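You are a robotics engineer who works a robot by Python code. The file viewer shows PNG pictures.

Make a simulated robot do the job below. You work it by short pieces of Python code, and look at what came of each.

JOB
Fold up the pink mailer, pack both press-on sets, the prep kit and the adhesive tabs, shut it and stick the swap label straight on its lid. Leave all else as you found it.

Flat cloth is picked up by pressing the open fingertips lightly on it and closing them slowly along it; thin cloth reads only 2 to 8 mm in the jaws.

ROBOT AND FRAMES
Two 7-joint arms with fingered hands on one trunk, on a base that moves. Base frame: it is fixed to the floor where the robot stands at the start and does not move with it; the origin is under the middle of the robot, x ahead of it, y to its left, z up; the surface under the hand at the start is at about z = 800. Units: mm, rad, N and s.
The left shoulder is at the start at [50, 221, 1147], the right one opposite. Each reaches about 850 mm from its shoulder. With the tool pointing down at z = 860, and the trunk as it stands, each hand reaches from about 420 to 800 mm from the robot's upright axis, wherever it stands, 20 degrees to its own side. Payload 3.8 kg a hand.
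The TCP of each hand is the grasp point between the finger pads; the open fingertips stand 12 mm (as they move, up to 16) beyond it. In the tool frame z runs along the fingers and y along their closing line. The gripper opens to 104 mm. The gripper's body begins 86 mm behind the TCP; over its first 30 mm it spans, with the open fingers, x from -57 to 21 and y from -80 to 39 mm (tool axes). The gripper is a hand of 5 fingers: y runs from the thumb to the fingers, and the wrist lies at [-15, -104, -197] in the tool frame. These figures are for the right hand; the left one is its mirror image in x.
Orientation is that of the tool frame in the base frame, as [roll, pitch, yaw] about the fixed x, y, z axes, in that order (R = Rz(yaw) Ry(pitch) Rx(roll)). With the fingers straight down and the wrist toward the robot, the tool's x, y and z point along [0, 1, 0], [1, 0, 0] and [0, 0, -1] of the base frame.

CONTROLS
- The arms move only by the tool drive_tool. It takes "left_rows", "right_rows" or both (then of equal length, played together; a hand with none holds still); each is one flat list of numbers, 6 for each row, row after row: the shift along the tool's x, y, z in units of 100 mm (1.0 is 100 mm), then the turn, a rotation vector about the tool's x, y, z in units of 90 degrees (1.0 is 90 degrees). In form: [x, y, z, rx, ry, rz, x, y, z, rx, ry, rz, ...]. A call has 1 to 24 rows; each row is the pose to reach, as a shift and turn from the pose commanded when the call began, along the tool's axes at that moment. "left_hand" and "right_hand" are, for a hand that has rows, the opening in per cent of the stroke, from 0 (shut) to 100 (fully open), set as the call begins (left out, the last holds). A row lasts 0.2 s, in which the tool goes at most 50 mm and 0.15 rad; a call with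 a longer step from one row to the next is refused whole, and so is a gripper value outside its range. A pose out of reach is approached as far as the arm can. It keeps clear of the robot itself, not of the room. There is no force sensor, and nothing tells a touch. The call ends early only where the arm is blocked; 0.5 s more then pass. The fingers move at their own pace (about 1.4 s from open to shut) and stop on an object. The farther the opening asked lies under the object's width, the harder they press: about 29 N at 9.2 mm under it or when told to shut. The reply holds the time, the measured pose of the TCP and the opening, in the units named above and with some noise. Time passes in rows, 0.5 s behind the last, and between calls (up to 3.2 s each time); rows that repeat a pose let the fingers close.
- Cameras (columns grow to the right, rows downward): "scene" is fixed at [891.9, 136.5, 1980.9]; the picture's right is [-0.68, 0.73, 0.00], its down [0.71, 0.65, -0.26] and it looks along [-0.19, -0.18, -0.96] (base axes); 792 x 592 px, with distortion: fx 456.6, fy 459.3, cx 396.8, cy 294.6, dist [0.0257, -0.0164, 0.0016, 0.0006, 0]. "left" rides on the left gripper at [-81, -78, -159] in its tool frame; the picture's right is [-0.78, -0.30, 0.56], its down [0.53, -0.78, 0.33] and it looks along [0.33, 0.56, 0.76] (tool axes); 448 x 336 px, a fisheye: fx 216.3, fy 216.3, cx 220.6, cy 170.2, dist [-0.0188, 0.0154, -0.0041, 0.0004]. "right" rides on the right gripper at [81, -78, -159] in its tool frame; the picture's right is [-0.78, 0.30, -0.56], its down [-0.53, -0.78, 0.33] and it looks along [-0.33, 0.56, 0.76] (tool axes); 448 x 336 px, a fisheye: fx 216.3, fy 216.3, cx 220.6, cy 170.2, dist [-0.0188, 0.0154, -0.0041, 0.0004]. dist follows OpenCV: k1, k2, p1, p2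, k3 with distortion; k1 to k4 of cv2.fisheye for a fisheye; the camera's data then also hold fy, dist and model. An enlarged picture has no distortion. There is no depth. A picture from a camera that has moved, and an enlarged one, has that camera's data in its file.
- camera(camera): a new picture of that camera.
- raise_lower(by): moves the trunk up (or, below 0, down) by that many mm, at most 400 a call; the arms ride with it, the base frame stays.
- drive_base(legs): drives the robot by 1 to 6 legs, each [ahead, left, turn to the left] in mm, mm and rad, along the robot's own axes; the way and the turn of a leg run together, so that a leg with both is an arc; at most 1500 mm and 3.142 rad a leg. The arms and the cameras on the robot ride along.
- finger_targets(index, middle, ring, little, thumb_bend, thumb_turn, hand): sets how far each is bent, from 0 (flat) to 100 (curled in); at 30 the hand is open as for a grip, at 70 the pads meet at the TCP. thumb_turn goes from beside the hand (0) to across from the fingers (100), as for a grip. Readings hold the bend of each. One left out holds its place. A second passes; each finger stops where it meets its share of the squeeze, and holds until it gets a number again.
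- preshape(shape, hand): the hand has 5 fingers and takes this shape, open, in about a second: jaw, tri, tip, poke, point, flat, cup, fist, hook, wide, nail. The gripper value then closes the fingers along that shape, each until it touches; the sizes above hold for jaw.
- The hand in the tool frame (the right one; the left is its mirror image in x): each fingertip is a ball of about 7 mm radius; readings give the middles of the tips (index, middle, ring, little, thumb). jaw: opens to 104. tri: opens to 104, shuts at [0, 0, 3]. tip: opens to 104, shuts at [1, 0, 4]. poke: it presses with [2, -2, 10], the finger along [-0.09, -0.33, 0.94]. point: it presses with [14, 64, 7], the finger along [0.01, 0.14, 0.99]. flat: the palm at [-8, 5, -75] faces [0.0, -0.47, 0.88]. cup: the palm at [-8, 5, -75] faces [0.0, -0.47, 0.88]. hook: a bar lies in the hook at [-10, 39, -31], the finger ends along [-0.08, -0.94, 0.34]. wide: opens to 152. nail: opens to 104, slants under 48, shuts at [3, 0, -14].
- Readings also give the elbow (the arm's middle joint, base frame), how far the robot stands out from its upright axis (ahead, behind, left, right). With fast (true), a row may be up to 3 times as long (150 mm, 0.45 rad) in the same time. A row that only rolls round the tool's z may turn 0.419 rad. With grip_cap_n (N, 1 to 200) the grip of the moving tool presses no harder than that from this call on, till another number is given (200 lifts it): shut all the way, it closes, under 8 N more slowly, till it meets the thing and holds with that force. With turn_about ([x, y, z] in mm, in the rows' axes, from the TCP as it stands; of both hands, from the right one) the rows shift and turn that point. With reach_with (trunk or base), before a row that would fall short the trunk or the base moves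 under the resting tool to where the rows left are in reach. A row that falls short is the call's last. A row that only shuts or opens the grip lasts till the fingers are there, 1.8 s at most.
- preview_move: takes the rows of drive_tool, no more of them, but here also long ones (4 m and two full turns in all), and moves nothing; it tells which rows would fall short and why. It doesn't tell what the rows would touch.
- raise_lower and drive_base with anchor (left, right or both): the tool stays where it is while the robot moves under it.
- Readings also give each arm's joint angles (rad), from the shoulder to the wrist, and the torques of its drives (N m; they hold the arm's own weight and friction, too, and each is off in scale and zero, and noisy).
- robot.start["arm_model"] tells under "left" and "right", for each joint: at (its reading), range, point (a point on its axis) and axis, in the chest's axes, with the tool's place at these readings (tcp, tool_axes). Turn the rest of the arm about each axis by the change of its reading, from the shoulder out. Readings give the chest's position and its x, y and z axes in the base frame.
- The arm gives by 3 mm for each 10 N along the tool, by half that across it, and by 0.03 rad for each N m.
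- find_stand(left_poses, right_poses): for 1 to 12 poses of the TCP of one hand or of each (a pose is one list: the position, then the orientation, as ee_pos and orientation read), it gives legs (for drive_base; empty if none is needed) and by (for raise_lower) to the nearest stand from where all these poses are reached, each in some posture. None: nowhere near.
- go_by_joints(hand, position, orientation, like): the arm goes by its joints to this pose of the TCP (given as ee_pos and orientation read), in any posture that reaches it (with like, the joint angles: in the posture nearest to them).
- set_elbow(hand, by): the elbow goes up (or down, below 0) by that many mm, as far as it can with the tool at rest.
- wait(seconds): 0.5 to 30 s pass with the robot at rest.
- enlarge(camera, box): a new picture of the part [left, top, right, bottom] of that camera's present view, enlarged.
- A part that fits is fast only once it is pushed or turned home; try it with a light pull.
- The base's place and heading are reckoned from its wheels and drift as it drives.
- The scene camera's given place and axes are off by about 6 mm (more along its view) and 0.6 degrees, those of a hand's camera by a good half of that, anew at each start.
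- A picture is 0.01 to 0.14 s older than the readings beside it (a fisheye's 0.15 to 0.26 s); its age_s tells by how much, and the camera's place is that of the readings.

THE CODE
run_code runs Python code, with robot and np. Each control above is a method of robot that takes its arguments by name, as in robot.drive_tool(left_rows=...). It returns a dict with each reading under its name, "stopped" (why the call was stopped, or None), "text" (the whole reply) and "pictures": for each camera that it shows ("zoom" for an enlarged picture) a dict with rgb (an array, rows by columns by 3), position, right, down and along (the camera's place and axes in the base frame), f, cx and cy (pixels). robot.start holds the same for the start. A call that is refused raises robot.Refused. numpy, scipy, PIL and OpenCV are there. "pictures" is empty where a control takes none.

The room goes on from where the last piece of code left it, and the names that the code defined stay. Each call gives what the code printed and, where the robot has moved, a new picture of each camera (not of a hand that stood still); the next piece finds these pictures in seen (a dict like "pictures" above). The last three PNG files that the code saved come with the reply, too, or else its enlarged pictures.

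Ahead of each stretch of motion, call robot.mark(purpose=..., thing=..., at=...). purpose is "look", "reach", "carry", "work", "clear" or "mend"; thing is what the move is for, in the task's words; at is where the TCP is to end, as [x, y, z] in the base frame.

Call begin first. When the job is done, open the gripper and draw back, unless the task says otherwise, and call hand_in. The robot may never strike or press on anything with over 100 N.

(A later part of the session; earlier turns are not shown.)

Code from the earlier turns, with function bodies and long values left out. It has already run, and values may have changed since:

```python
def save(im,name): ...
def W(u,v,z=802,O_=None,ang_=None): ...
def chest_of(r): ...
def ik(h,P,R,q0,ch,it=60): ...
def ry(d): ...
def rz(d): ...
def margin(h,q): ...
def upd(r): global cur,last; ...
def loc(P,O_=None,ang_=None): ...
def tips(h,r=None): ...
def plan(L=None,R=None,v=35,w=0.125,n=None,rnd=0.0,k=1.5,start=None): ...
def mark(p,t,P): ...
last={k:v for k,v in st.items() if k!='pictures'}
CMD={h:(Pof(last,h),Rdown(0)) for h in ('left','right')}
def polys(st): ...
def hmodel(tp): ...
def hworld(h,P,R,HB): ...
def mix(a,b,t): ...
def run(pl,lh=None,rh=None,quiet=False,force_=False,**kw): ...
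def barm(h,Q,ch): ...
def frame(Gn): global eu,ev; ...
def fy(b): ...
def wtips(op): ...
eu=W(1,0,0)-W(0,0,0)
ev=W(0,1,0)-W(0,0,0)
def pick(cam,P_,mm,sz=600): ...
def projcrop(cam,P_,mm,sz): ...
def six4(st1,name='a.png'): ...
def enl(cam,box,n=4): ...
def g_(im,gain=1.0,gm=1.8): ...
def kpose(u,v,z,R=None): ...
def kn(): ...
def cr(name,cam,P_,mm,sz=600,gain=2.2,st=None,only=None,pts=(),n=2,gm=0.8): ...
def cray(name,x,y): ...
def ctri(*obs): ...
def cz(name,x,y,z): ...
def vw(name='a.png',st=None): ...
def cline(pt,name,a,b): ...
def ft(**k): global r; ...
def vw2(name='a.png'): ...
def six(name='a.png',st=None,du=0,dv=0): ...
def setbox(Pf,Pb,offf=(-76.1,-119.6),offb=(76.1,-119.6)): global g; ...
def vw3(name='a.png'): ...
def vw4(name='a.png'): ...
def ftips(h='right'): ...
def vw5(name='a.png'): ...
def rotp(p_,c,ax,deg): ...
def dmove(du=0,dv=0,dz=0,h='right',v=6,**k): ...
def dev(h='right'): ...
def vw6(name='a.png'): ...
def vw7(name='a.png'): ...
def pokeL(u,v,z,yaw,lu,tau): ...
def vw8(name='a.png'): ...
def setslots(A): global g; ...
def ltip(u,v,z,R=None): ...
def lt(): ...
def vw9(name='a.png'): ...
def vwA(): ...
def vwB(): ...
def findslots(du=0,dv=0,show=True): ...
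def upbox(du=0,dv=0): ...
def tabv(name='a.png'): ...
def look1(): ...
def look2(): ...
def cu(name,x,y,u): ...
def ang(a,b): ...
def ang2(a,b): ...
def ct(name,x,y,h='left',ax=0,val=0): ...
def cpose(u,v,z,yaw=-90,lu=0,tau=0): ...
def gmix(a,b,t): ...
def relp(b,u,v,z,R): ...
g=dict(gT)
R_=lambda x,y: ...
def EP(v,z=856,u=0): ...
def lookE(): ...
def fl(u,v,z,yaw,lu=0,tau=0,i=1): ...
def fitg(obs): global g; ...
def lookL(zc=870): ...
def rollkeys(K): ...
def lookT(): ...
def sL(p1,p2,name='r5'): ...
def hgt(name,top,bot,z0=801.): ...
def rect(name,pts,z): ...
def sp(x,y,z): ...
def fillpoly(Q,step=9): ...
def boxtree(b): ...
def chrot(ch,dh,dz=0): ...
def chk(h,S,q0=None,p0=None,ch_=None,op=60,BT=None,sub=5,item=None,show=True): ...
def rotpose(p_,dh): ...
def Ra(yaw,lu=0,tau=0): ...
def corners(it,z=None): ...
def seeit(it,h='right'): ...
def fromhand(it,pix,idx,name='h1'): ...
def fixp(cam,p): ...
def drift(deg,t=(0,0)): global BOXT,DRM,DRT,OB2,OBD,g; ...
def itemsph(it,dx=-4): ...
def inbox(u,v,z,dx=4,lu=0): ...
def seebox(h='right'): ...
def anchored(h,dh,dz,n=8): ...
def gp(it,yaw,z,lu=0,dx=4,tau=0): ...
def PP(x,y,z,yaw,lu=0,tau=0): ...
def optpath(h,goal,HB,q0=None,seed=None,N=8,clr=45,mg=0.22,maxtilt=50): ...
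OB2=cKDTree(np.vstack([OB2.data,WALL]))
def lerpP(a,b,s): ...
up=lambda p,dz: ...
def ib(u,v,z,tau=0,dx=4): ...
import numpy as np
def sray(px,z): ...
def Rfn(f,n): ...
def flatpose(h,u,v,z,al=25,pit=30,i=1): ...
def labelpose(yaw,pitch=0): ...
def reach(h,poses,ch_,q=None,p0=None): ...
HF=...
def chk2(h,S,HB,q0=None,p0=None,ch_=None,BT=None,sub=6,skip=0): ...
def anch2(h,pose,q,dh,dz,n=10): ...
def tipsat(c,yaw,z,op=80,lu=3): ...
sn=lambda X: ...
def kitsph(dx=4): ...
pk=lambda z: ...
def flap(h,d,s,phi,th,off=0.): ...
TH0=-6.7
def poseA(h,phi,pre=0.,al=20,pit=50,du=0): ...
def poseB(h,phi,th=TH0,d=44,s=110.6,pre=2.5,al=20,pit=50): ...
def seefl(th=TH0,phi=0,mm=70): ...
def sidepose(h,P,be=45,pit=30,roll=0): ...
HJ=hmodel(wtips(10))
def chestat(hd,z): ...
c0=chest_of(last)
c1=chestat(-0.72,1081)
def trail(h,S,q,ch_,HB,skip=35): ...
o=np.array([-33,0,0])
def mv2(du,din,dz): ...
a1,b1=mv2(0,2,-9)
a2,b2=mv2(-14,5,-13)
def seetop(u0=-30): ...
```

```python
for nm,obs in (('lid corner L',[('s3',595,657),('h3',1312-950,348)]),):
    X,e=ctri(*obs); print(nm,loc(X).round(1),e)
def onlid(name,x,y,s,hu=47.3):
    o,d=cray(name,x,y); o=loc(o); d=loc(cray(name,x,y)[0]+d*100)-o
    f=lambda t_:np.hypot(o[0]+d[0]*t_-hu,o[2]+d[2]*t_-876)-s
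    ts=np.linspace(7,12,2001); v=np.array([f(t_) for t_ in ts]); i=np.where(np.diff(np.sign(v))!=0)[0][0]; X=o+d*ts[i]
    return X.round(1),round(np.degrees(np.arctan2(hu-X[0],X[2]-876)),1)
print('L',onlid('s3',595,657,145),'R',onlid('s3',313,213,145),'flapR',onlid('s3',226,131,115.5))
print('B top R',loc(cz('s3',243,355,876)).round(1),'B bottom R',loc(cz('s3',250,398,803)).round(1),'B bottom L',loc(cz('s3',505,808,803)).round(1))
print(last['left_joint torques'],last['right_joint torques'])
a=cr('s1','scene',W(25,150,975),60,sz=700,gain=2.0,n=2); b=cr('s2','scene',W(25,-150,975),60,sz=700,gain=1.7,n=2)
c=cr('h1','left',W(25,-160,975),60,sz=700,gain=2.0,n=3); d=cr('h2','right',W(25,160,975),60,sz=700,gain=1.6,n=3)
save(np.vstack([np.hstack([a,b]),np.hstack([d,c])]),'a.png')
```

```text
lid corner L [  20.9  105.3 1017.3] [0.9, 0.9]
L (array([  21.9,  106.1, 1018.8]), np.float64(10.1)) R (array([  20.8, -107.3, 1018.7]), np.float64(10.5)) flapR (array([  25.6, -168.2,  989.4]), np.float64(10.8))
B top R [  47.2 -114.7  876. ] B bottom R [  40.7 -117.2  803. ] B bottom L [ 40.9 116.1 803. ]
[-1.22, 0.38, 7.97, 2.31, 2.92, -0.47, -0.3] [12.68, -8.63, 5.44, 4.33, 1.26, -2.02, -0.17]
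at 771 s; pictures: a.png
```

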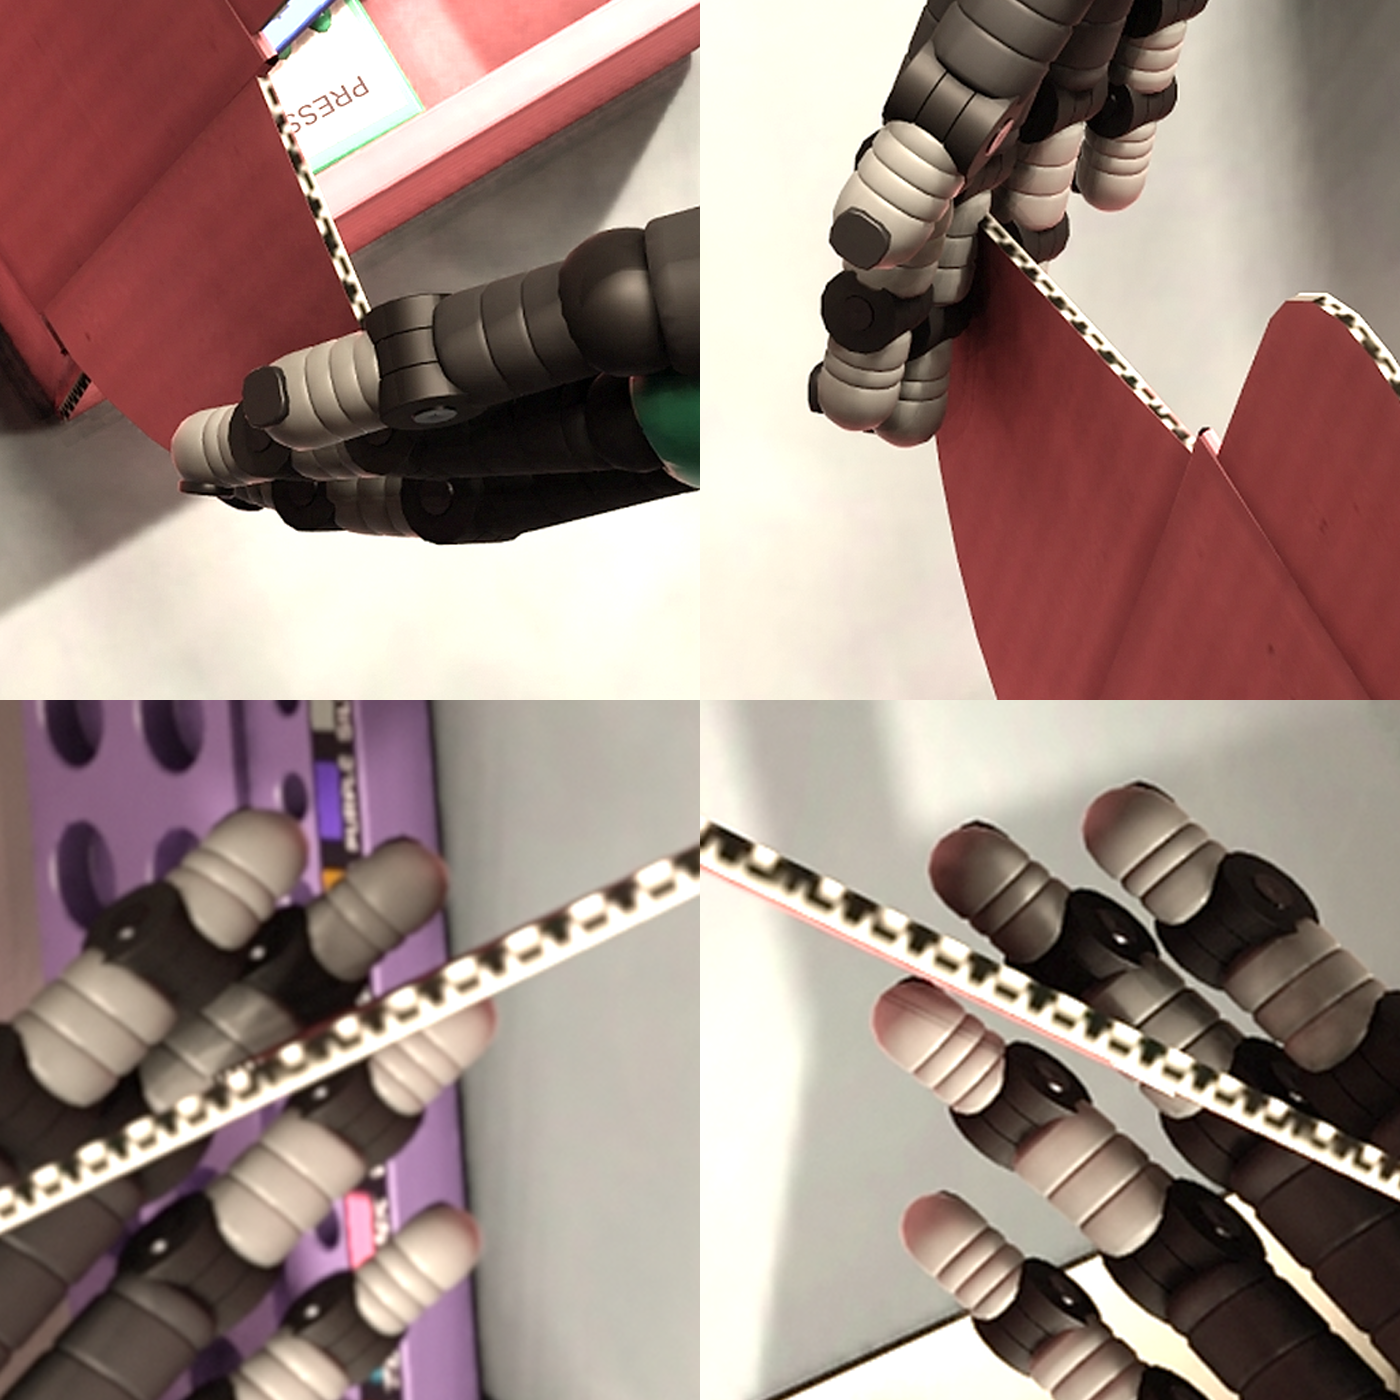

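```python
g=dict(g,x=g['x']-33.7*eu[0],y=g['y']-33.7*eu[1],lid=10); frame(g); BOXT=boxtree(g)
HU=80.8
def toppose(h,P,be=0,pit=70,lu=0):
    P_,R=sidepose(h,P,be,pit); c,s_=np.cos(np.radians(lu)),np.sin(np.radians(lu))
    # lu>0: wrist goes toward the fingers' side
    return (P_,R@np.array([[1,0,0],[0,c,-s_],[0,s_,c]]))
def hh(pL,pR,HB):
    A=hworld('left',*pL,HB); B=hworld('right',*pR,HB); return (np.linalg.norm(A[:,None,:3]-B[None,:,:3],axis=2)-A[:,None,3]-B[None,:,3]).min()
for pit in (70,60):
  for lu1 in (0,15):
    SS={}
    for h in ('left','right'):
        SS[h]=[toppose(h,flap(h,25,165,0,3),0,pit),toppose(h,flap(h,12,112,0,3),0,pit)]+[toppose(h,flap(h,12,112,b*0.8,3),b,pit,lu1*b/70) for b in (25,45,60,75)]
        chk2(h,SS[h],HJ,skip=35)
    print('pit',pit,'lu',lu1,'hand-hand',[round(hh(a,b,HJ)) for a,b in zip(SS['left'],SS['right'])])
    print('wrist R',[loc(p[0]+p[1]@[-15,-104,-197]).round().tolist() for p in SS['right'][1:]])
```

```text
left e0 m0.32 s231/241 b44/59 d268 | e0 m0.43 s266/277 b19/28 d238 | e0 m0.31 s272/284 b17/25 d240 | e0 m0.24 s303/300 b14/21 d253 | e0 m0.23 s308/302 b12/19 d262 | e0 m0.24 s304/308 b9/17 d264 [ 0.67  2.12 -0.35  2.24  1.34 -1.53  2.35] elb [ 342.  331. 1215.]
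right e0 m0.25 s39/73 b43/59 d411 | e0 m0.24 s48/118 b21/29 d382 | e0 m0.16 s53/122 b18/26 d383 | e0 m0.01 s70/163 b16/23 d388 | e102 m0.00 s101/193 b20/21 d393 | e175 m0.00 s90/195 b57/19 d391 [ 2.13 -0.4  -1.61  0.85 -1.84  1.85 -0.56] elb [ 186. -271. 1155.]
pit 70 lu 0 hand-hand [171, 145, 76, 33, 11, -33]
wrist R [[-29.0, -201.0, 1168.0], [-58.0, -149.0, 1168.0], [-63.0, -101.0, 1167.0], [-57.0, -66.0, 1167.0], [-41.0, -34.0, 1167.0]]
left e0 m0.32 s231/241 b44/59 d268 | e0 m0.43 s266/277 b19/28 d238 | e0 m0.36 s271/284 b18/27 d240 | e0 m0.35 s294/294 b19/27 d248 | e0 m0.35 s299/294 b19/27 d257 | e0 m0.36 s300/296 b20/26 d263 [ 0.85  2.19 -0.54  2.15  1.59 -1.29  2.11] elb [ 312.  348. 1216.]
right e0 m0.25 s39/73 b43/59 d411 | e0 m0.24 s48/118 b21/29 d382 | e0 m0.15 s52/122 b20/28 d383 | e0 m0.04 s65/157 b20/28 d388 | e27 m0.00 s76/188 b20/28 d391 | e82 m0.00 s89/189 b37/27 d393 [ 2.1  -0.4  -1.51  0.86 -1.81  1.64 -0.78] elb [ 187. -272. 1150.]
pit 70 lu 15 hand-hand [171, 145, 94, 80, 85, 84]
wrist R [[-29.0, -201.0, 1168.0], [-42.0, -159.0, 1176.0], [-42.0, -129.0, 1181.0], [-39.0, -110.0, 1184.0], [-33.0, -93.0, 1187.0]]
left e0 m0.31 s226/237 b43/58 d264 | e0 m0.43 s244/242 b21/43 d234 | e0 m0.24 s252/250 b20/40 d237 | e0 m0.18 s288/286 b23/37 d252 | e0 m0.14 s295/290 b25/34 d262 | e0 m0.14 s305/301 b23/32 d265 [ 0.75  2.23 -0.49  2.36  1.24 -1.34  2.53] elb [ 312.  336. 1233.]
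right e0 m0.33 s37/67 b42/58 d411 | e0 m0.32 s26/86 b21/44 d382 | e0 m0.27 s31/88 b21/41 d383 | e0 m0.13 s60/132 b25/39 d388 | e14 m0.00 s69/183 b26/36 d393 | e89 m0.00 s89/189 b38/34 d390 [ 2.09 -0.4  -1.58  1.07 -2.04  1.77 -0.51] elb [ 188. -273. 1146.]
pit 60 lu 0 hand-hand [235, 209, 135, 79, 44, -16]
wrist R [[-29.0, -231.0, 1151.0], [-71.0, -176.0, 1151.0], [-84.0, -123.0, 1151.0], [-83.0, -81.0, 1150.0], [-70.0, -42.0, 1150.0]]
left e0 m0.31 s226/237 b43/58 d264 | e0 m0.43 s244/242 b21/43 d234 | e0 m0.30 s251/249 b20/41 d236 | e0 m0.23 s285/282 b21/41 d247 | e0 m0.22 s286/282 b24/41 d257 | e0 m0.21 s290/286 b28/40 d264 [ 0.88  2.35 -0.66  2.28  1.52 -1.01  2.23] elb [ 273.  347. 1240.]
right e0 m0.33 s37/67 b42/58 d411 | e0 m0.32 s26/86 b21/44 d382 | e0 m0.27 s30/89 b21/42 d383 | e0 m0.18 s54/123 b22/43 d388 | e0 m0.10 s61/159 b26/43 d391 | e0 m0.01 s68/181 b30/43 d393 [ 1.97 -0.39 -1.43  1.09 -2.1   1.62 -0.73] elb [ 192. -279. 1120.]
pit 60 lu 15 hand-hand [235, 209, 155, 129, 120, 102]
wrist R [[-29.0, -231.0, 1151.0], [-55.0, -188.0, 1158.0], [-65.0, -152.0, 1163.0], [-67.0, -126.0, 1166.0], [-65.0, -101.0, 1169.0]]
at 771 s; pictures: none, as the robot has not moved
```

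```python
a1,b1=mv2(3,-26,6); a2,b2=mv2(-6,-34,45)
chk2('right',[b1,b2],HF,skip=35); chk2('left',[a1,a2],HF,skip=35)
mark('mend','pink mailer',a2[0])
r=run(plan(L=[a1,a2],R=[b1,b2],v=18))
r=upd(robot.preshape(shape='jaw',hand='left')); r=upd(robot.preshape(shape='jaw',hand='right')); r=upd(robot.wait(seconds=0.5))
print(loc(tips('left')).round()); print(loc(tips('right')).round())
a=cr('s3','scene',W(30,0,930),205,sz=950,gain=1.7,n=2,st=g,only=['F','B']); b=cr('h3','left',W(70,10,960),190,sz=950,gain=1.5,n=2); save(np.hstack([a,b]),'a.png')
```

```text
right e0 m0.47 s29/47 b44/58 d407 | e0 m0.51 s38/52 b59/71 d427 [ 1.74  0.12 -1.12  1.51 -1.63  1.2  -1.15] elb [ 124. -416. 1068.]
left e0 m0.28 s201/216 b45/59 d239 | e0 m0.26 s203/218 b61/69 d242 [ 1.4   2.3  -1.06  1.84  2.54 -1.21  1.03] elb [ 239.  395. 1156.]
L loc [   9.1  138.3 1070.8] dev [-0.3  1.2 -0.7] drot [ 0.  -0.2 -0. ] open 0.0 q [ 1.47  2.29 -1.07  1.84  2.49 -1.24  1.07] elb [ 242.  398. 1141.]
R loc [   9.  -138.9 1071.7] dev [-0.5 -0.8  0.2] drot [ 0.2  0.2 -0. ] open 0.0 q [ 1.74  0.13 -1.12  1.52 -1.62  1.2  -1.15] elb [ 124. -414. 1068.]
  sign clr 64 chest [29.2, -24.8, 1082.4] t 773.0 stopped None
[[  54.  148. 1035.]
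 [  42.  152. 1022.]
 [  32.  160. 1013.]
 [  17.  180. 1013.]
 [ -32.  122. 1110.]]
[[  54. -149. 1035.]
 [  43. -152. 1022.]
 [  29. -157. 1017.]
 [  19. -182. 1012.]
 [ -31. -122. 1110.]]
at 775 s; pictures: scene, right, left, a.png
```

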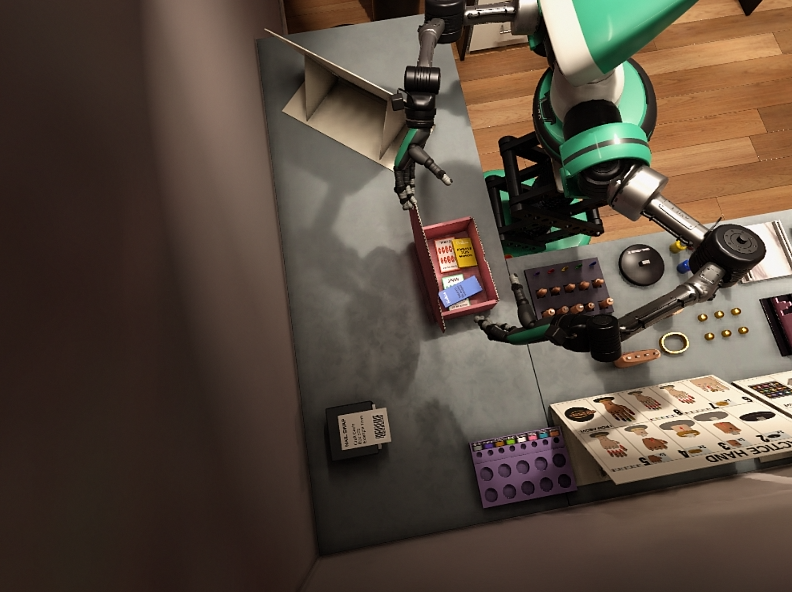

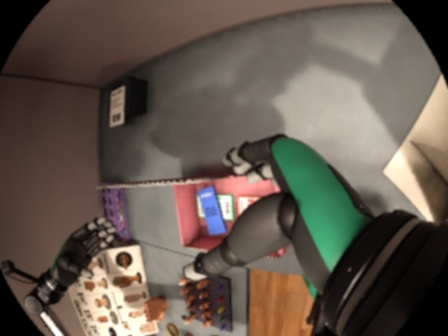

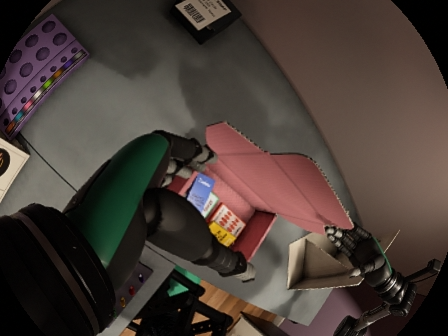

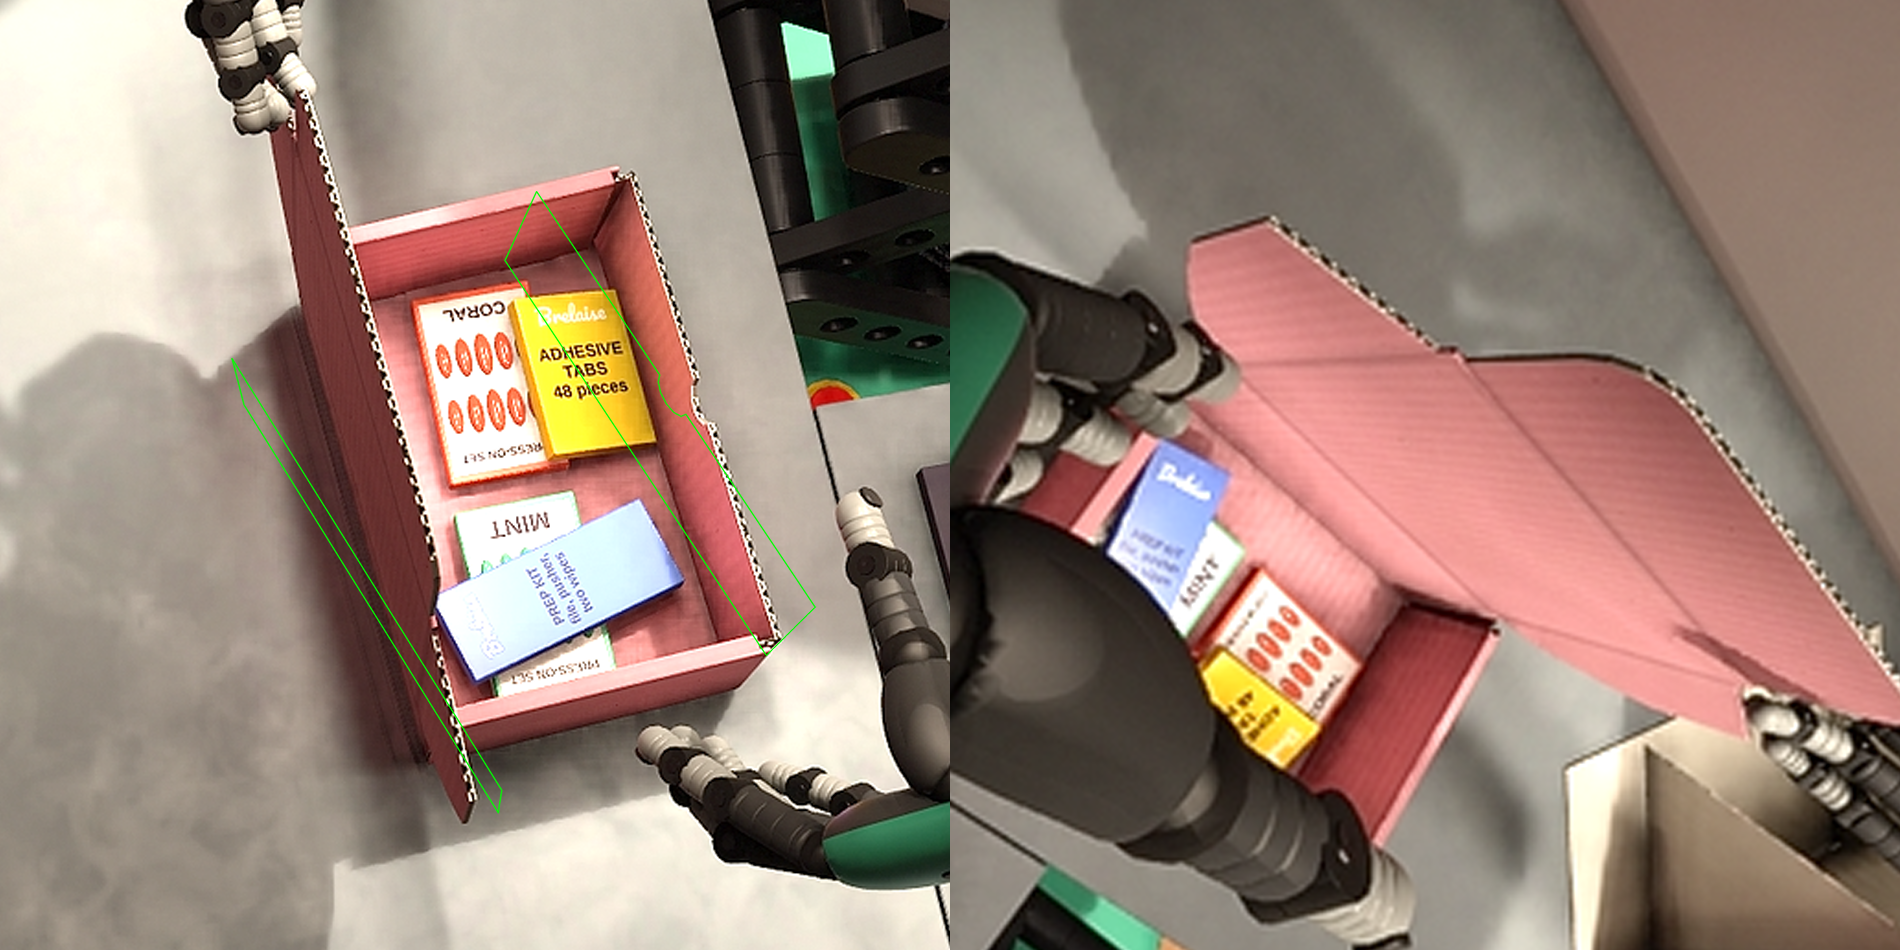

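```python
print(last['right_bend'],dev('right') if callable(dev) else '')
a=cr('s1','scene',tips('right')[:3].mean(0)-[0,0,15],60,sz=630,gain=1.7,n=2,pts=tips('right')); b=cr('h1','left',tips('right')[:3].mean(0)-[0,0,15],70,sz=630,gain=1.8,n=3); c=cr('h2','right',tips('right')[:3].mean(0),60,sz=630,gain=1.3,n=3)
d=cr('s3','scene',W(0,-10,870),170,sz=945,gain=1.7,n=2); e=cr('h4','right',W(0,0,860),190,sz=945,gain=1.2,n=3)
save(np.vstack([np.hstack([a,b,c]),np.hstack([d,e])]),'a.png')
```

```text
[30.0, 30.0, 34.0, 32.0, 30.0, 97.0] [ 0.7 -0.4 -0.1]
at 775 s; pictures: a.png
```

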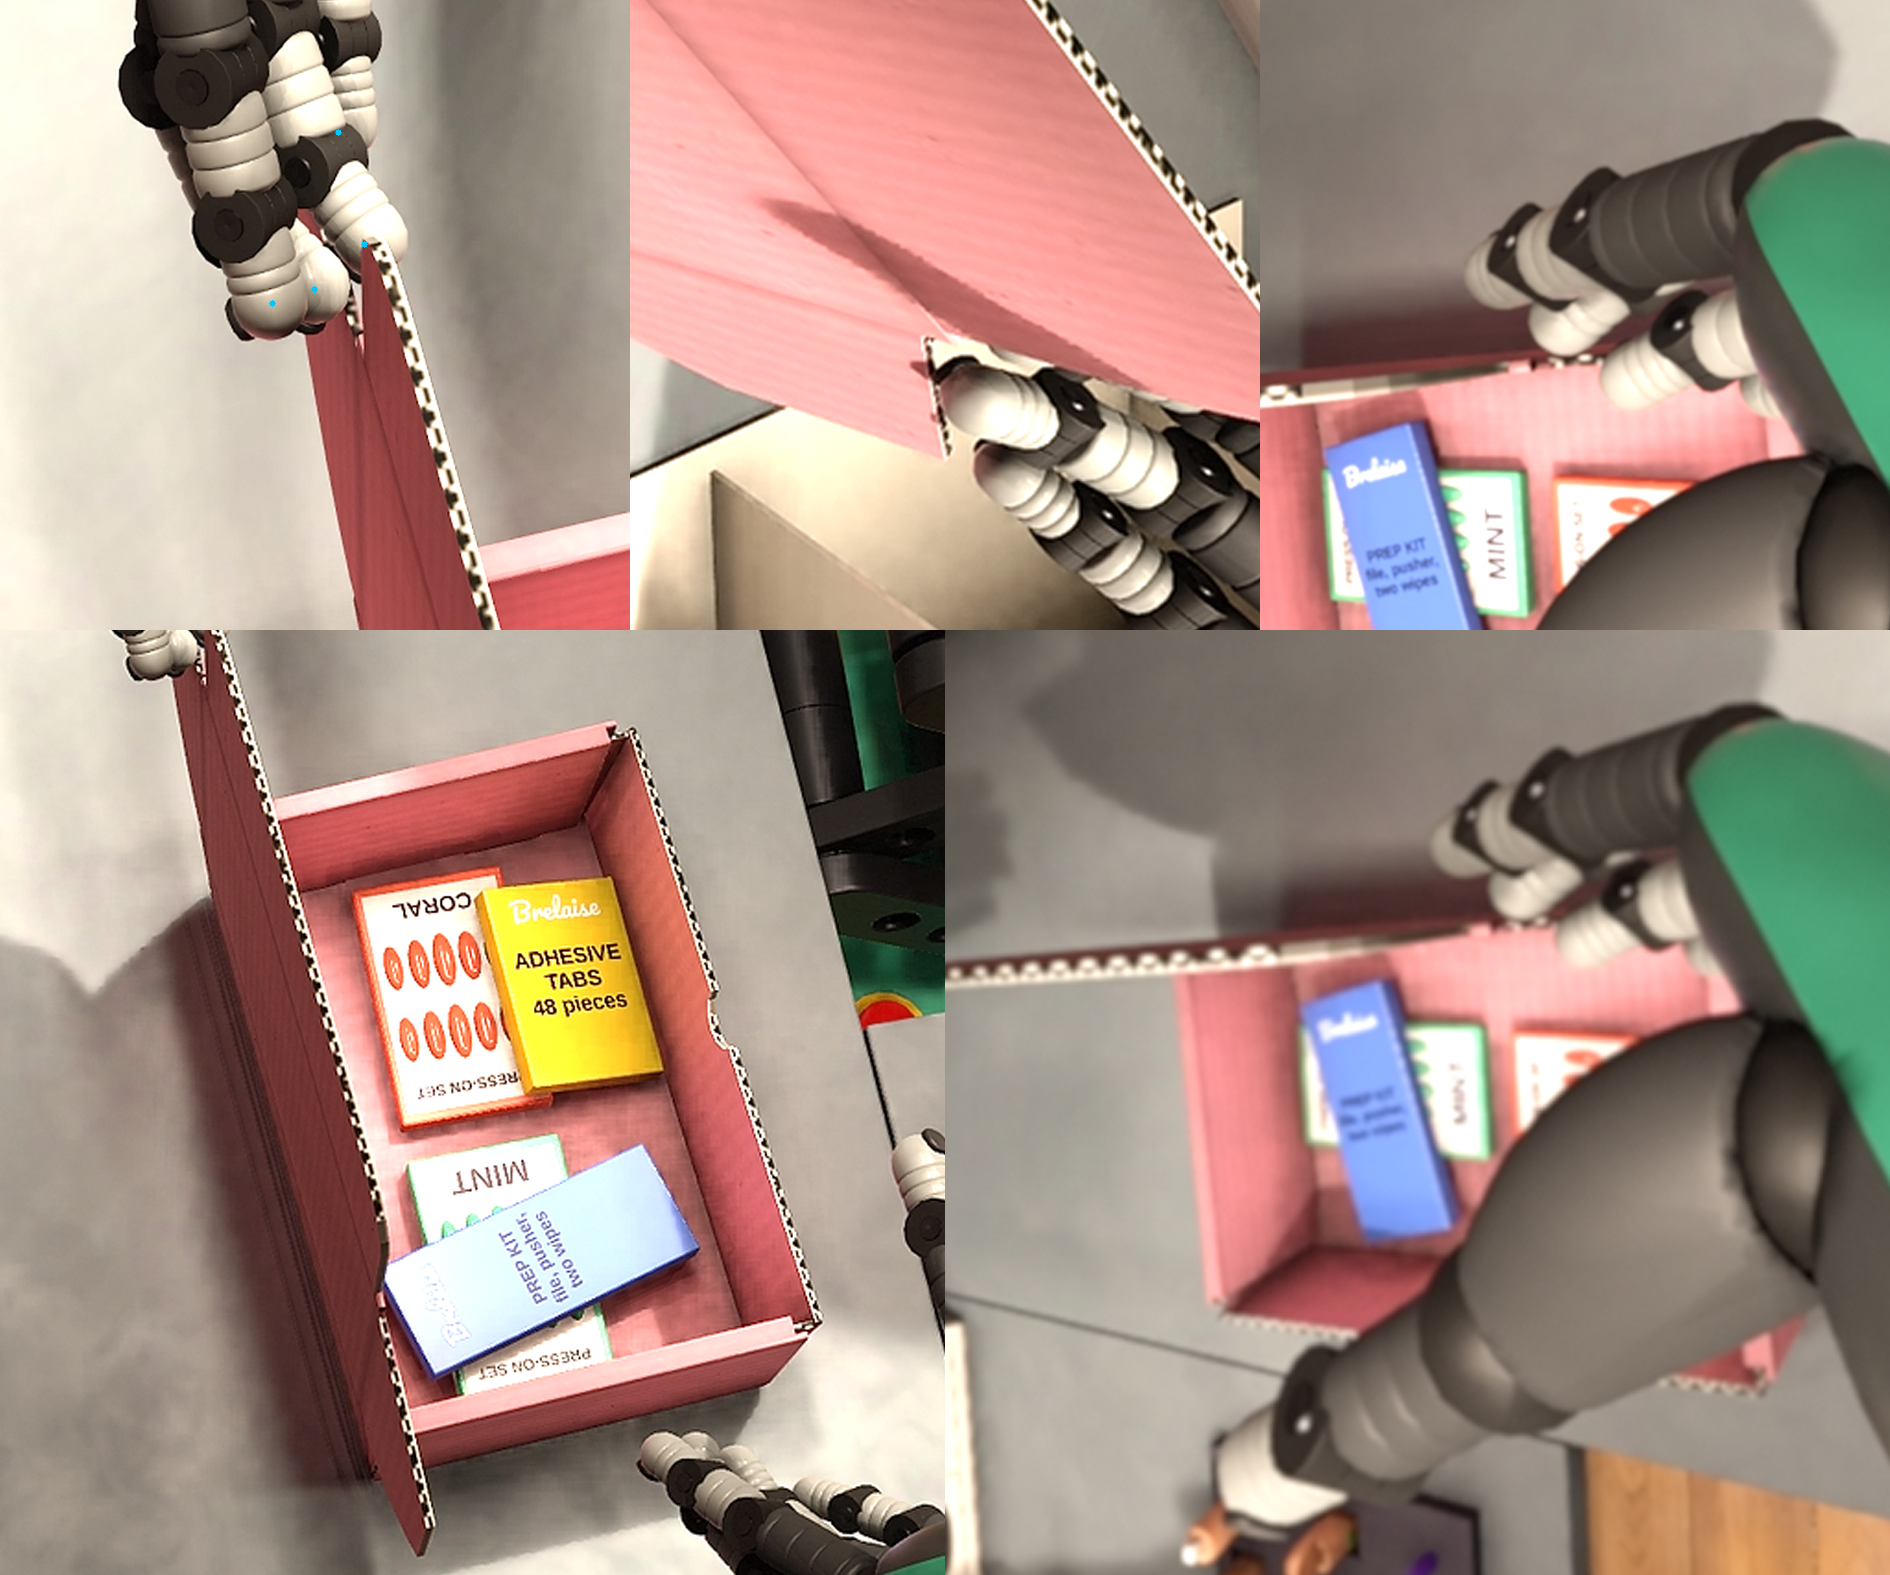

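```python
obs=[((-74.5,-119.5),cz('s3',613,92,878)),((-74.5,119.5),cz('s3',808,715,878)),((-82,-11),cz('s3',714,363,875.5)),((-82,11),cz('s3',727,415,875.5)),((-82,-116),cz('s3',632,102,876)),((-82,116),cz('s3',818,694,876))]
gold=dict(g); res_=fitg(obs); print(res_)
if isinstance(res_,dict): g=res_
frame(g); BOXT=boxtree(g); print(g)
print('B bot L',loc(cz('s3',372,1478-630,803)).round(1),'B bot R',loc(cz('s3',213,905-630,803)).round(1))
print('lid L',onlid('s3',381,1302-630,145,81),'flapL',onlid('s3',431,1522-630,115.5,81),'lid R',onlid('s3',206,688-630,145,81))
for nm,p_ in (('tabs',[(483,891),(610,877),(663,1072),(528,1088)]),('coral',[(353,888),(500,868),(552,1098),(402,1130)]),('kit',[(385,1272),(641,1146),(699,1250),(437,1372)]),('mint',[(407,1165),(558,1135),(611,1358)])):
    print(nm,[loc(cz('s3',x,y-630,{'tabs':822,'coral':816,'kit':827,'mint':816}[nm]))[:2].round().tolist() for x,y in p_])
print(loc(tips('right')).round()); print(loc(tips('left')).round())
```

```text
dth -16.49 moved [-13.5 -12.8] res [1.1 2.7 0.2 2.4 0.7 0.8]
None
{'x': np.float64(518.6812162383712), 'y': np.float64(-3.0022792556616196), 'z': 803.0, 'th': np.float64(-33.10941706094451), 'F': 84, 'eFL': 90, 'eFR': 90, 'B': 84, 'eBL': 90, 'oL': 90, 'rL': 3, 'eBR': 90, 'lid': 10, 'oR': 90, 'dL': 0.6678078301980896, 'sR': 80, 'iR': 100, 'sL': 83, 'iL': 97}
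B bot L [ 73.5 117.8 803. ] B bot R [  74.3 -113.9  803. ]
lid L (array([  86.4,  105.6, 1021. ]), np.float64(-2.1)) flapL (array([ 85.2, 169.7, 991.6]), np.float64(-2.1)) lid R (array([  87.6, -103.8, 1020.9]), np.float64(-2.6))
tabs [[-24.0, -88.0], [-72.0, -82.0], [-70.0, -2.0], [-19.0, -8.0]]
coral [[23.0, -103.0], [-34.0, -98.0], [-28.0, -4.0], [30.0, -5.0]]
kit [[52.0, 49.0], [-52.0, 25.0], [-62.0, 68.0], [44.0, 90.0]]
mint [[32.0, 9.0], [-26.0, 11.0], [-21.0, 98.0]]
[[ 103. -111. 1035.]
 [  93. -118. 1022.]
 [  81. -127. 1017.]
 [  79. -153. 1012.]
 [  14. -110. 1110.]]
[[  19.  174. 1035.]
 [   7.  174. 1022.]
 [  -5.  179. 1013.]
 [ -26.  193. 1013.]
 [ -56.  124. 1110.]]
at 775 s; pictures: none, as the robot has not moved
```

```python
g=dict(g,lid=3.5); BOXT=boxtree(g); print(loc(polys(g)['lid'][1]).round())
TH0=-2.3; V0=0.3; HU=81
HO=hmodel(wtips(50))
for pit in (60,68):
  for lu0,lu1 in ((-8,12),):
    SS={}
    for h in ('left','right'):
        SS[h]=[toppose(h,flap(h,52,175,0,TH0),0,pit,lu0),toppose(h,flap(h,34,108,0,TH0),0,pit,lu0)]+[toppose(h,flap(h,34,108,b*0.8,TH0),b,pit,lu0+(lu1-lu0)*b/70) for b in (25,45,70)]+[toppose(h,flap(h,34,108,120,TH0),70,pit,lu1)]
        chk2(h,SS[h],HJ,skip=35)
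    print('pit',pit,'hand-hand',[round(hh(a,b,HO)) for a,b in zip(SS['left'],SS['right'])])
print(loc(CMD['right'][0]).round(),loc(CMD['left'][0]).round())
```

```text
[  89.  108. 1021.]
left e0 m0.35 s217/228 b81/96 d237 | e0 m0.59 s229/232 b25/53 d208 | e0 m0.45 s235/237 b26/52 d211 | e0 m0.36 s263/279 b32/56 d225 | e0 m0.27 s282/304 b41/60 d240 | e0 m0.19 s285/309 b38/48 d258 [ 1.08  2.15 -0.72  2.32  1.42 -1.06  1.97] elb [ 302.  369. 1185.]
right e0 m0.54 s78/87 b62/78 d471 | e0 m0.56 s64/72 b25/51 d452 | e0 m0.40 s69/83 b25/51 d453 | e0 m0.26 s78/118 b33/56 d459 | e0 m0.08 s75/128 b40/60 d455 | e28 m0.00 s79/152 b39/47 d427 [ 2.18 -0.4  -1.61  1.21 -1.8   1.73 -0.33] elb [ 185. -268. 1168.]
pit 60 hand-hand [277, 241, 173, 140, 117, 45]
left e0 m0.35 s221/231 b74/88 d241 | e0 m0.58 s233/255 b28/51 d211 | e0 m0.46 s240/262 b28/51 d214 | e0 m0.38 s259/306 b33/54 d228 | e0 m0.34 s265/313 b40/57 d241 | e0 m0.27 s259/318 b29/38 d259 [ 1.09  1.98 -0.64  2.24  1.43 -1.34  1.9 ] elb [ 340.  362. 1157.]
right e0 m0.52 s80/92 b62/80 d471 | e0 m0.48 s75/93 b28/49 d452 | e0 m0.32 s77/103 b28/50 d453 | e0 m0.19 s82/125 b33/53 d459 | e0 m0.05 s81/130 b39/56 d455 | e68 m0.00 s87/152 b33/37 d427 [ 2.14 -0.4  -1.52  1.06 -1.79  1.81 -0.42] elb [ 188. -270. 1159.]
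pit 68 hand-hand [228, 192, 126, 102, 98, 26]
[  58. -114. 1072.] [ -21.  150. 1072.]
at 775 s; pictures: none, as the robot has not moved
```

```python
pit=60; lu0,lu1=-6,12
PRE={h:toppose(h,flap(h,58,165,0,TH0),0,pit,lu0) for h in ('left','right')}
b1=(CMD['right'][0]+[0,0,25]-12*ev,CMD['right'][1]); a1=(CMD['left'][0]+[0,0,15]+10*ev,CMD['left'][1])
a2=up(mix(a1,PRE['left'],0.7),18); b2=up(mix(b1,PRE['right'],0.7),12)
chk2('left',[a1,a2,PRE['left']],hmodel(wtips(90))); chk2('right',[b1,b2,PRE['right']],hmodel(wtips(100)))
chk2('left',[a1,a2,PRE['left']],hmodel(wtips(50))); chk2('right',[b1,b2,PRE['right']],hmodel(wtips(50)))
```

```text
left e0 m0.28 s213/229 b140/78 d304 | e0 m0.35 s215/226 b106/52 d244 | e0 m0.61 s229/236 b83/54 d211 [ 1.53  1.9  -1.04  1.64  2.17 -1.08  0.08] elb [ 345.  371. 1106.]
right e0 m0.53 s71/82 b60/6 d448 | e0 m0.55 s94/95 b78/22 d466 | e0 m0.59 s84/83 b83/59 d477 [ 1.96  0.21 -1.38  1.75 -2.09  1.23 -1.45] elb [ 106. -431. 1125.]
left e0 m0.28 s213/229 b140/94 d313 | e0 m0.35 s215/226 b106/55 d257 | e0 m0.61 s229/236 b83/43 d219 [ 1.53  1.9  -1.04  1.64  2.17 -1.08  0.08] elb [ 345.  371. 1106.]
right e0 m0.53 s71/82 b60/1 d461 | e0 m0.55 s94/95 b78/16 d478 | e0 m0.59 s84/83 b83/43 d483 [ 1.96  0.21 -1.38  1.75 -2.09  1.23 -1.45] elb [ 106. -431. 1125.]
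at 775 s; pictures: none, as the robot has not moved
```

```python
mark('reach','pink mailer',toppose('left',flap('left',34,108,0,TH0),0,pit,lu0)[0])
r=run(plan(L=[a1,a2,PRE['left']],R=[b1,b2,PRE['right']],v=25))
r=upd(robot.wait(seconds=0.5))
def seeflaps(phi=0,th=TH0):
    ptsL=[W(*flap('left',d_,s_,phi,th)) for d_,s_ in ((64,116),(64,63),(0,138))]; ptsR=[W(*flap('right',d_,s_,phi,th)) for d_,s_ in ((64,116),(64,63),(0,138))]
    a=cr('h1','left',W(*flap('left',34,110,phi,th)),85,sz=620,gain=1.6,n=2,pts=ptsL); b=cr('h2','right',W(*flap('right',34,110,phi,th)),85,sz=620,gain=1.2,n=2,pts=ptsR)
    e=cr('s3','scene',W(20,0,930),215,sz=1240,gain=1.6,n=2,pts=ptsL+ptsR+[W(u_,v_,878) for u_ in (-74.5,74.5) for v_ in (-119.5,119.5)])
    save(np.hstack([np.vstack([a,b]),e]),'a.png')
seeflaps()
```

```text
L loc [  87.6  164.2 1041.2] dev [-0.1 -1.1  0.3] drot [ 0.1 -0.2 -0.1] open 101.7 q [ 1.52  1.89 -1.03  1.64  2.16 -1.09  0.08] elb [ 347.  371. 1105.]
R loc [  88.1 -165.6 1041.6] dev [ 0.4 -0.9  0.7] drot [-0.1 -0.1  0.1] open 102.2 q [ 1.96  0.21 -1.38  1.74 -2.09  1.23 -1.46] elb [ 108. -429. 1126.]
  sign clr 85 chest [29.2, -24.7, 1082.4] t 778.3 stopped None
at 779 s; pictures: scene, right, left, a.png
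```

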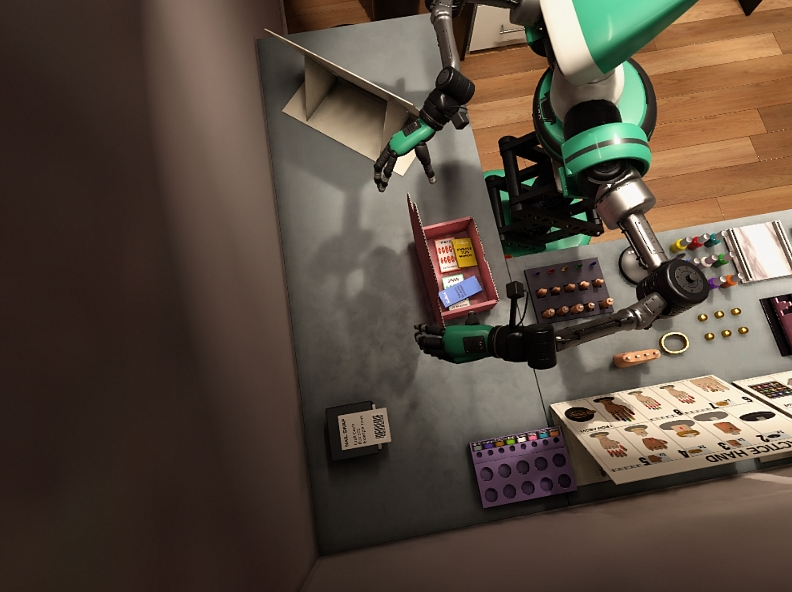

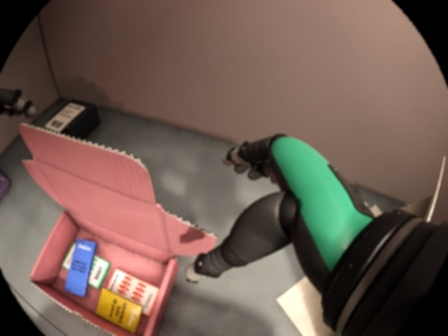

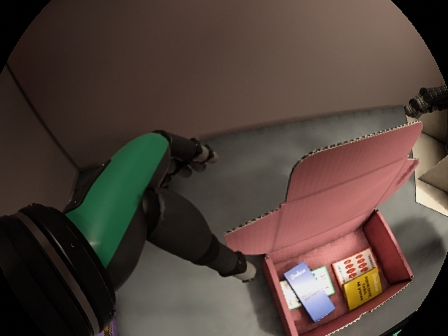

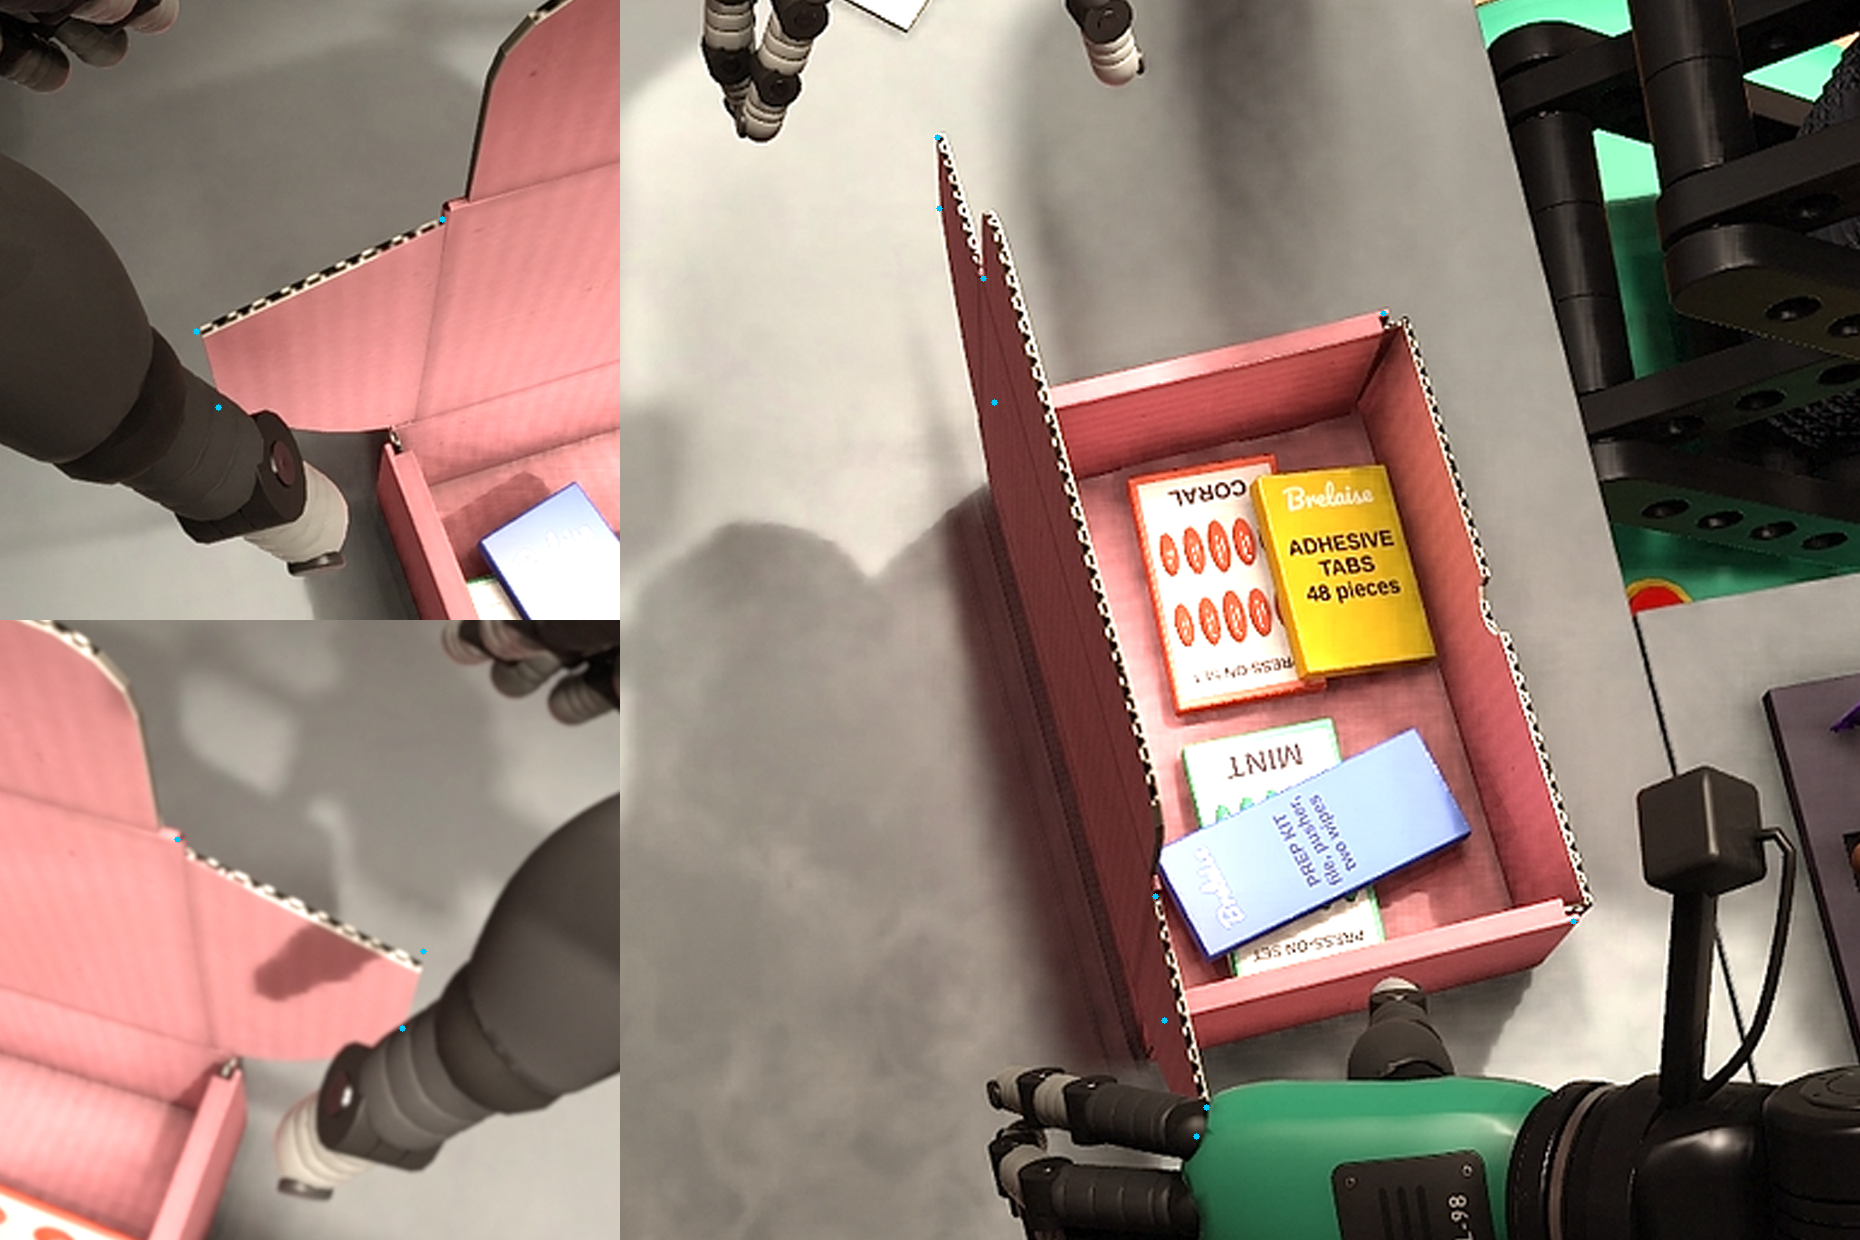

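```python
D0_,S0_=30,110
PIN={h:toppose(h,flap(h,D0_,S0_,0,TH0),0,pit,lu0) for h in ('left','right')}
r=run(plan(L=[PIN['left']],R=[PIN['right']],v=20),lh=35,rh=35)
r=run(plan(L=[PIN['left']],R=[PIN['right']],v=1),lh=0,rh=0,grip_cap_n=26)
print(loc(tips('left')).round()); print(loc(tips('right')).round())
seeflaps()
```

```text
L loc [ 83.8 136.7 985.9] dev [-1.6 -0.6 -0. ] drot [ 0.1 -0.1  0.1] open 36.9 q [ 1.5   1.96 -1.18  1.8   2.19 -0.89  0.06] elb [ 331.  380. 1108.]
R loc [  85.7 -136.   986.1] dev [0.3 0.7 0.2] drot [-0.  -0.1  0.2] open 40.9 q [ 1.9   0.14 -1.47  1.73 -2.22  1.18 -1.36] elb [ 125. -415. 1101.]
  sign clr 60 chest [29.1, -24.7, 1082.5] t 780.3 stopped None
L loc [ 84.1 136.3 986.1] dev [-1.3 -1.   0.2] drot [ 0.1 -0.  -0.1] open 0.0 q [ 1.5   1.96 -1.18  1.8   2.19 -0.89  0.06] elb [ 328.  378. 1109.]
R loc [  85.9 -136.2  985.6] dev [ 0.5  0.5 -0.3] drot [-0.  -0.2  0.2] open 1.2 q [ 1.9   0.14 -1.47  1.73 -2.22  1.18 -1.36] elb [ 125. -415. 1101.]
  sign clr 61 chest [29.3, -24.8, 1082.4] t 783.1 stopped None
[[ 90. 128. 986.]
 [ 90. 145. 978.]
 [ 88. 160. 973.]
 [ 84. 179. 975.]
 [ 78. 134. 983.]]
[[  92. -133.  985.]
 [  91. -145.  977.]
 [  88. -160.  972.]
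 [  88. -180.  974.]
 [  79. -135.  983.]]
at 783 s; pictures: scene, right, left, a.png
```

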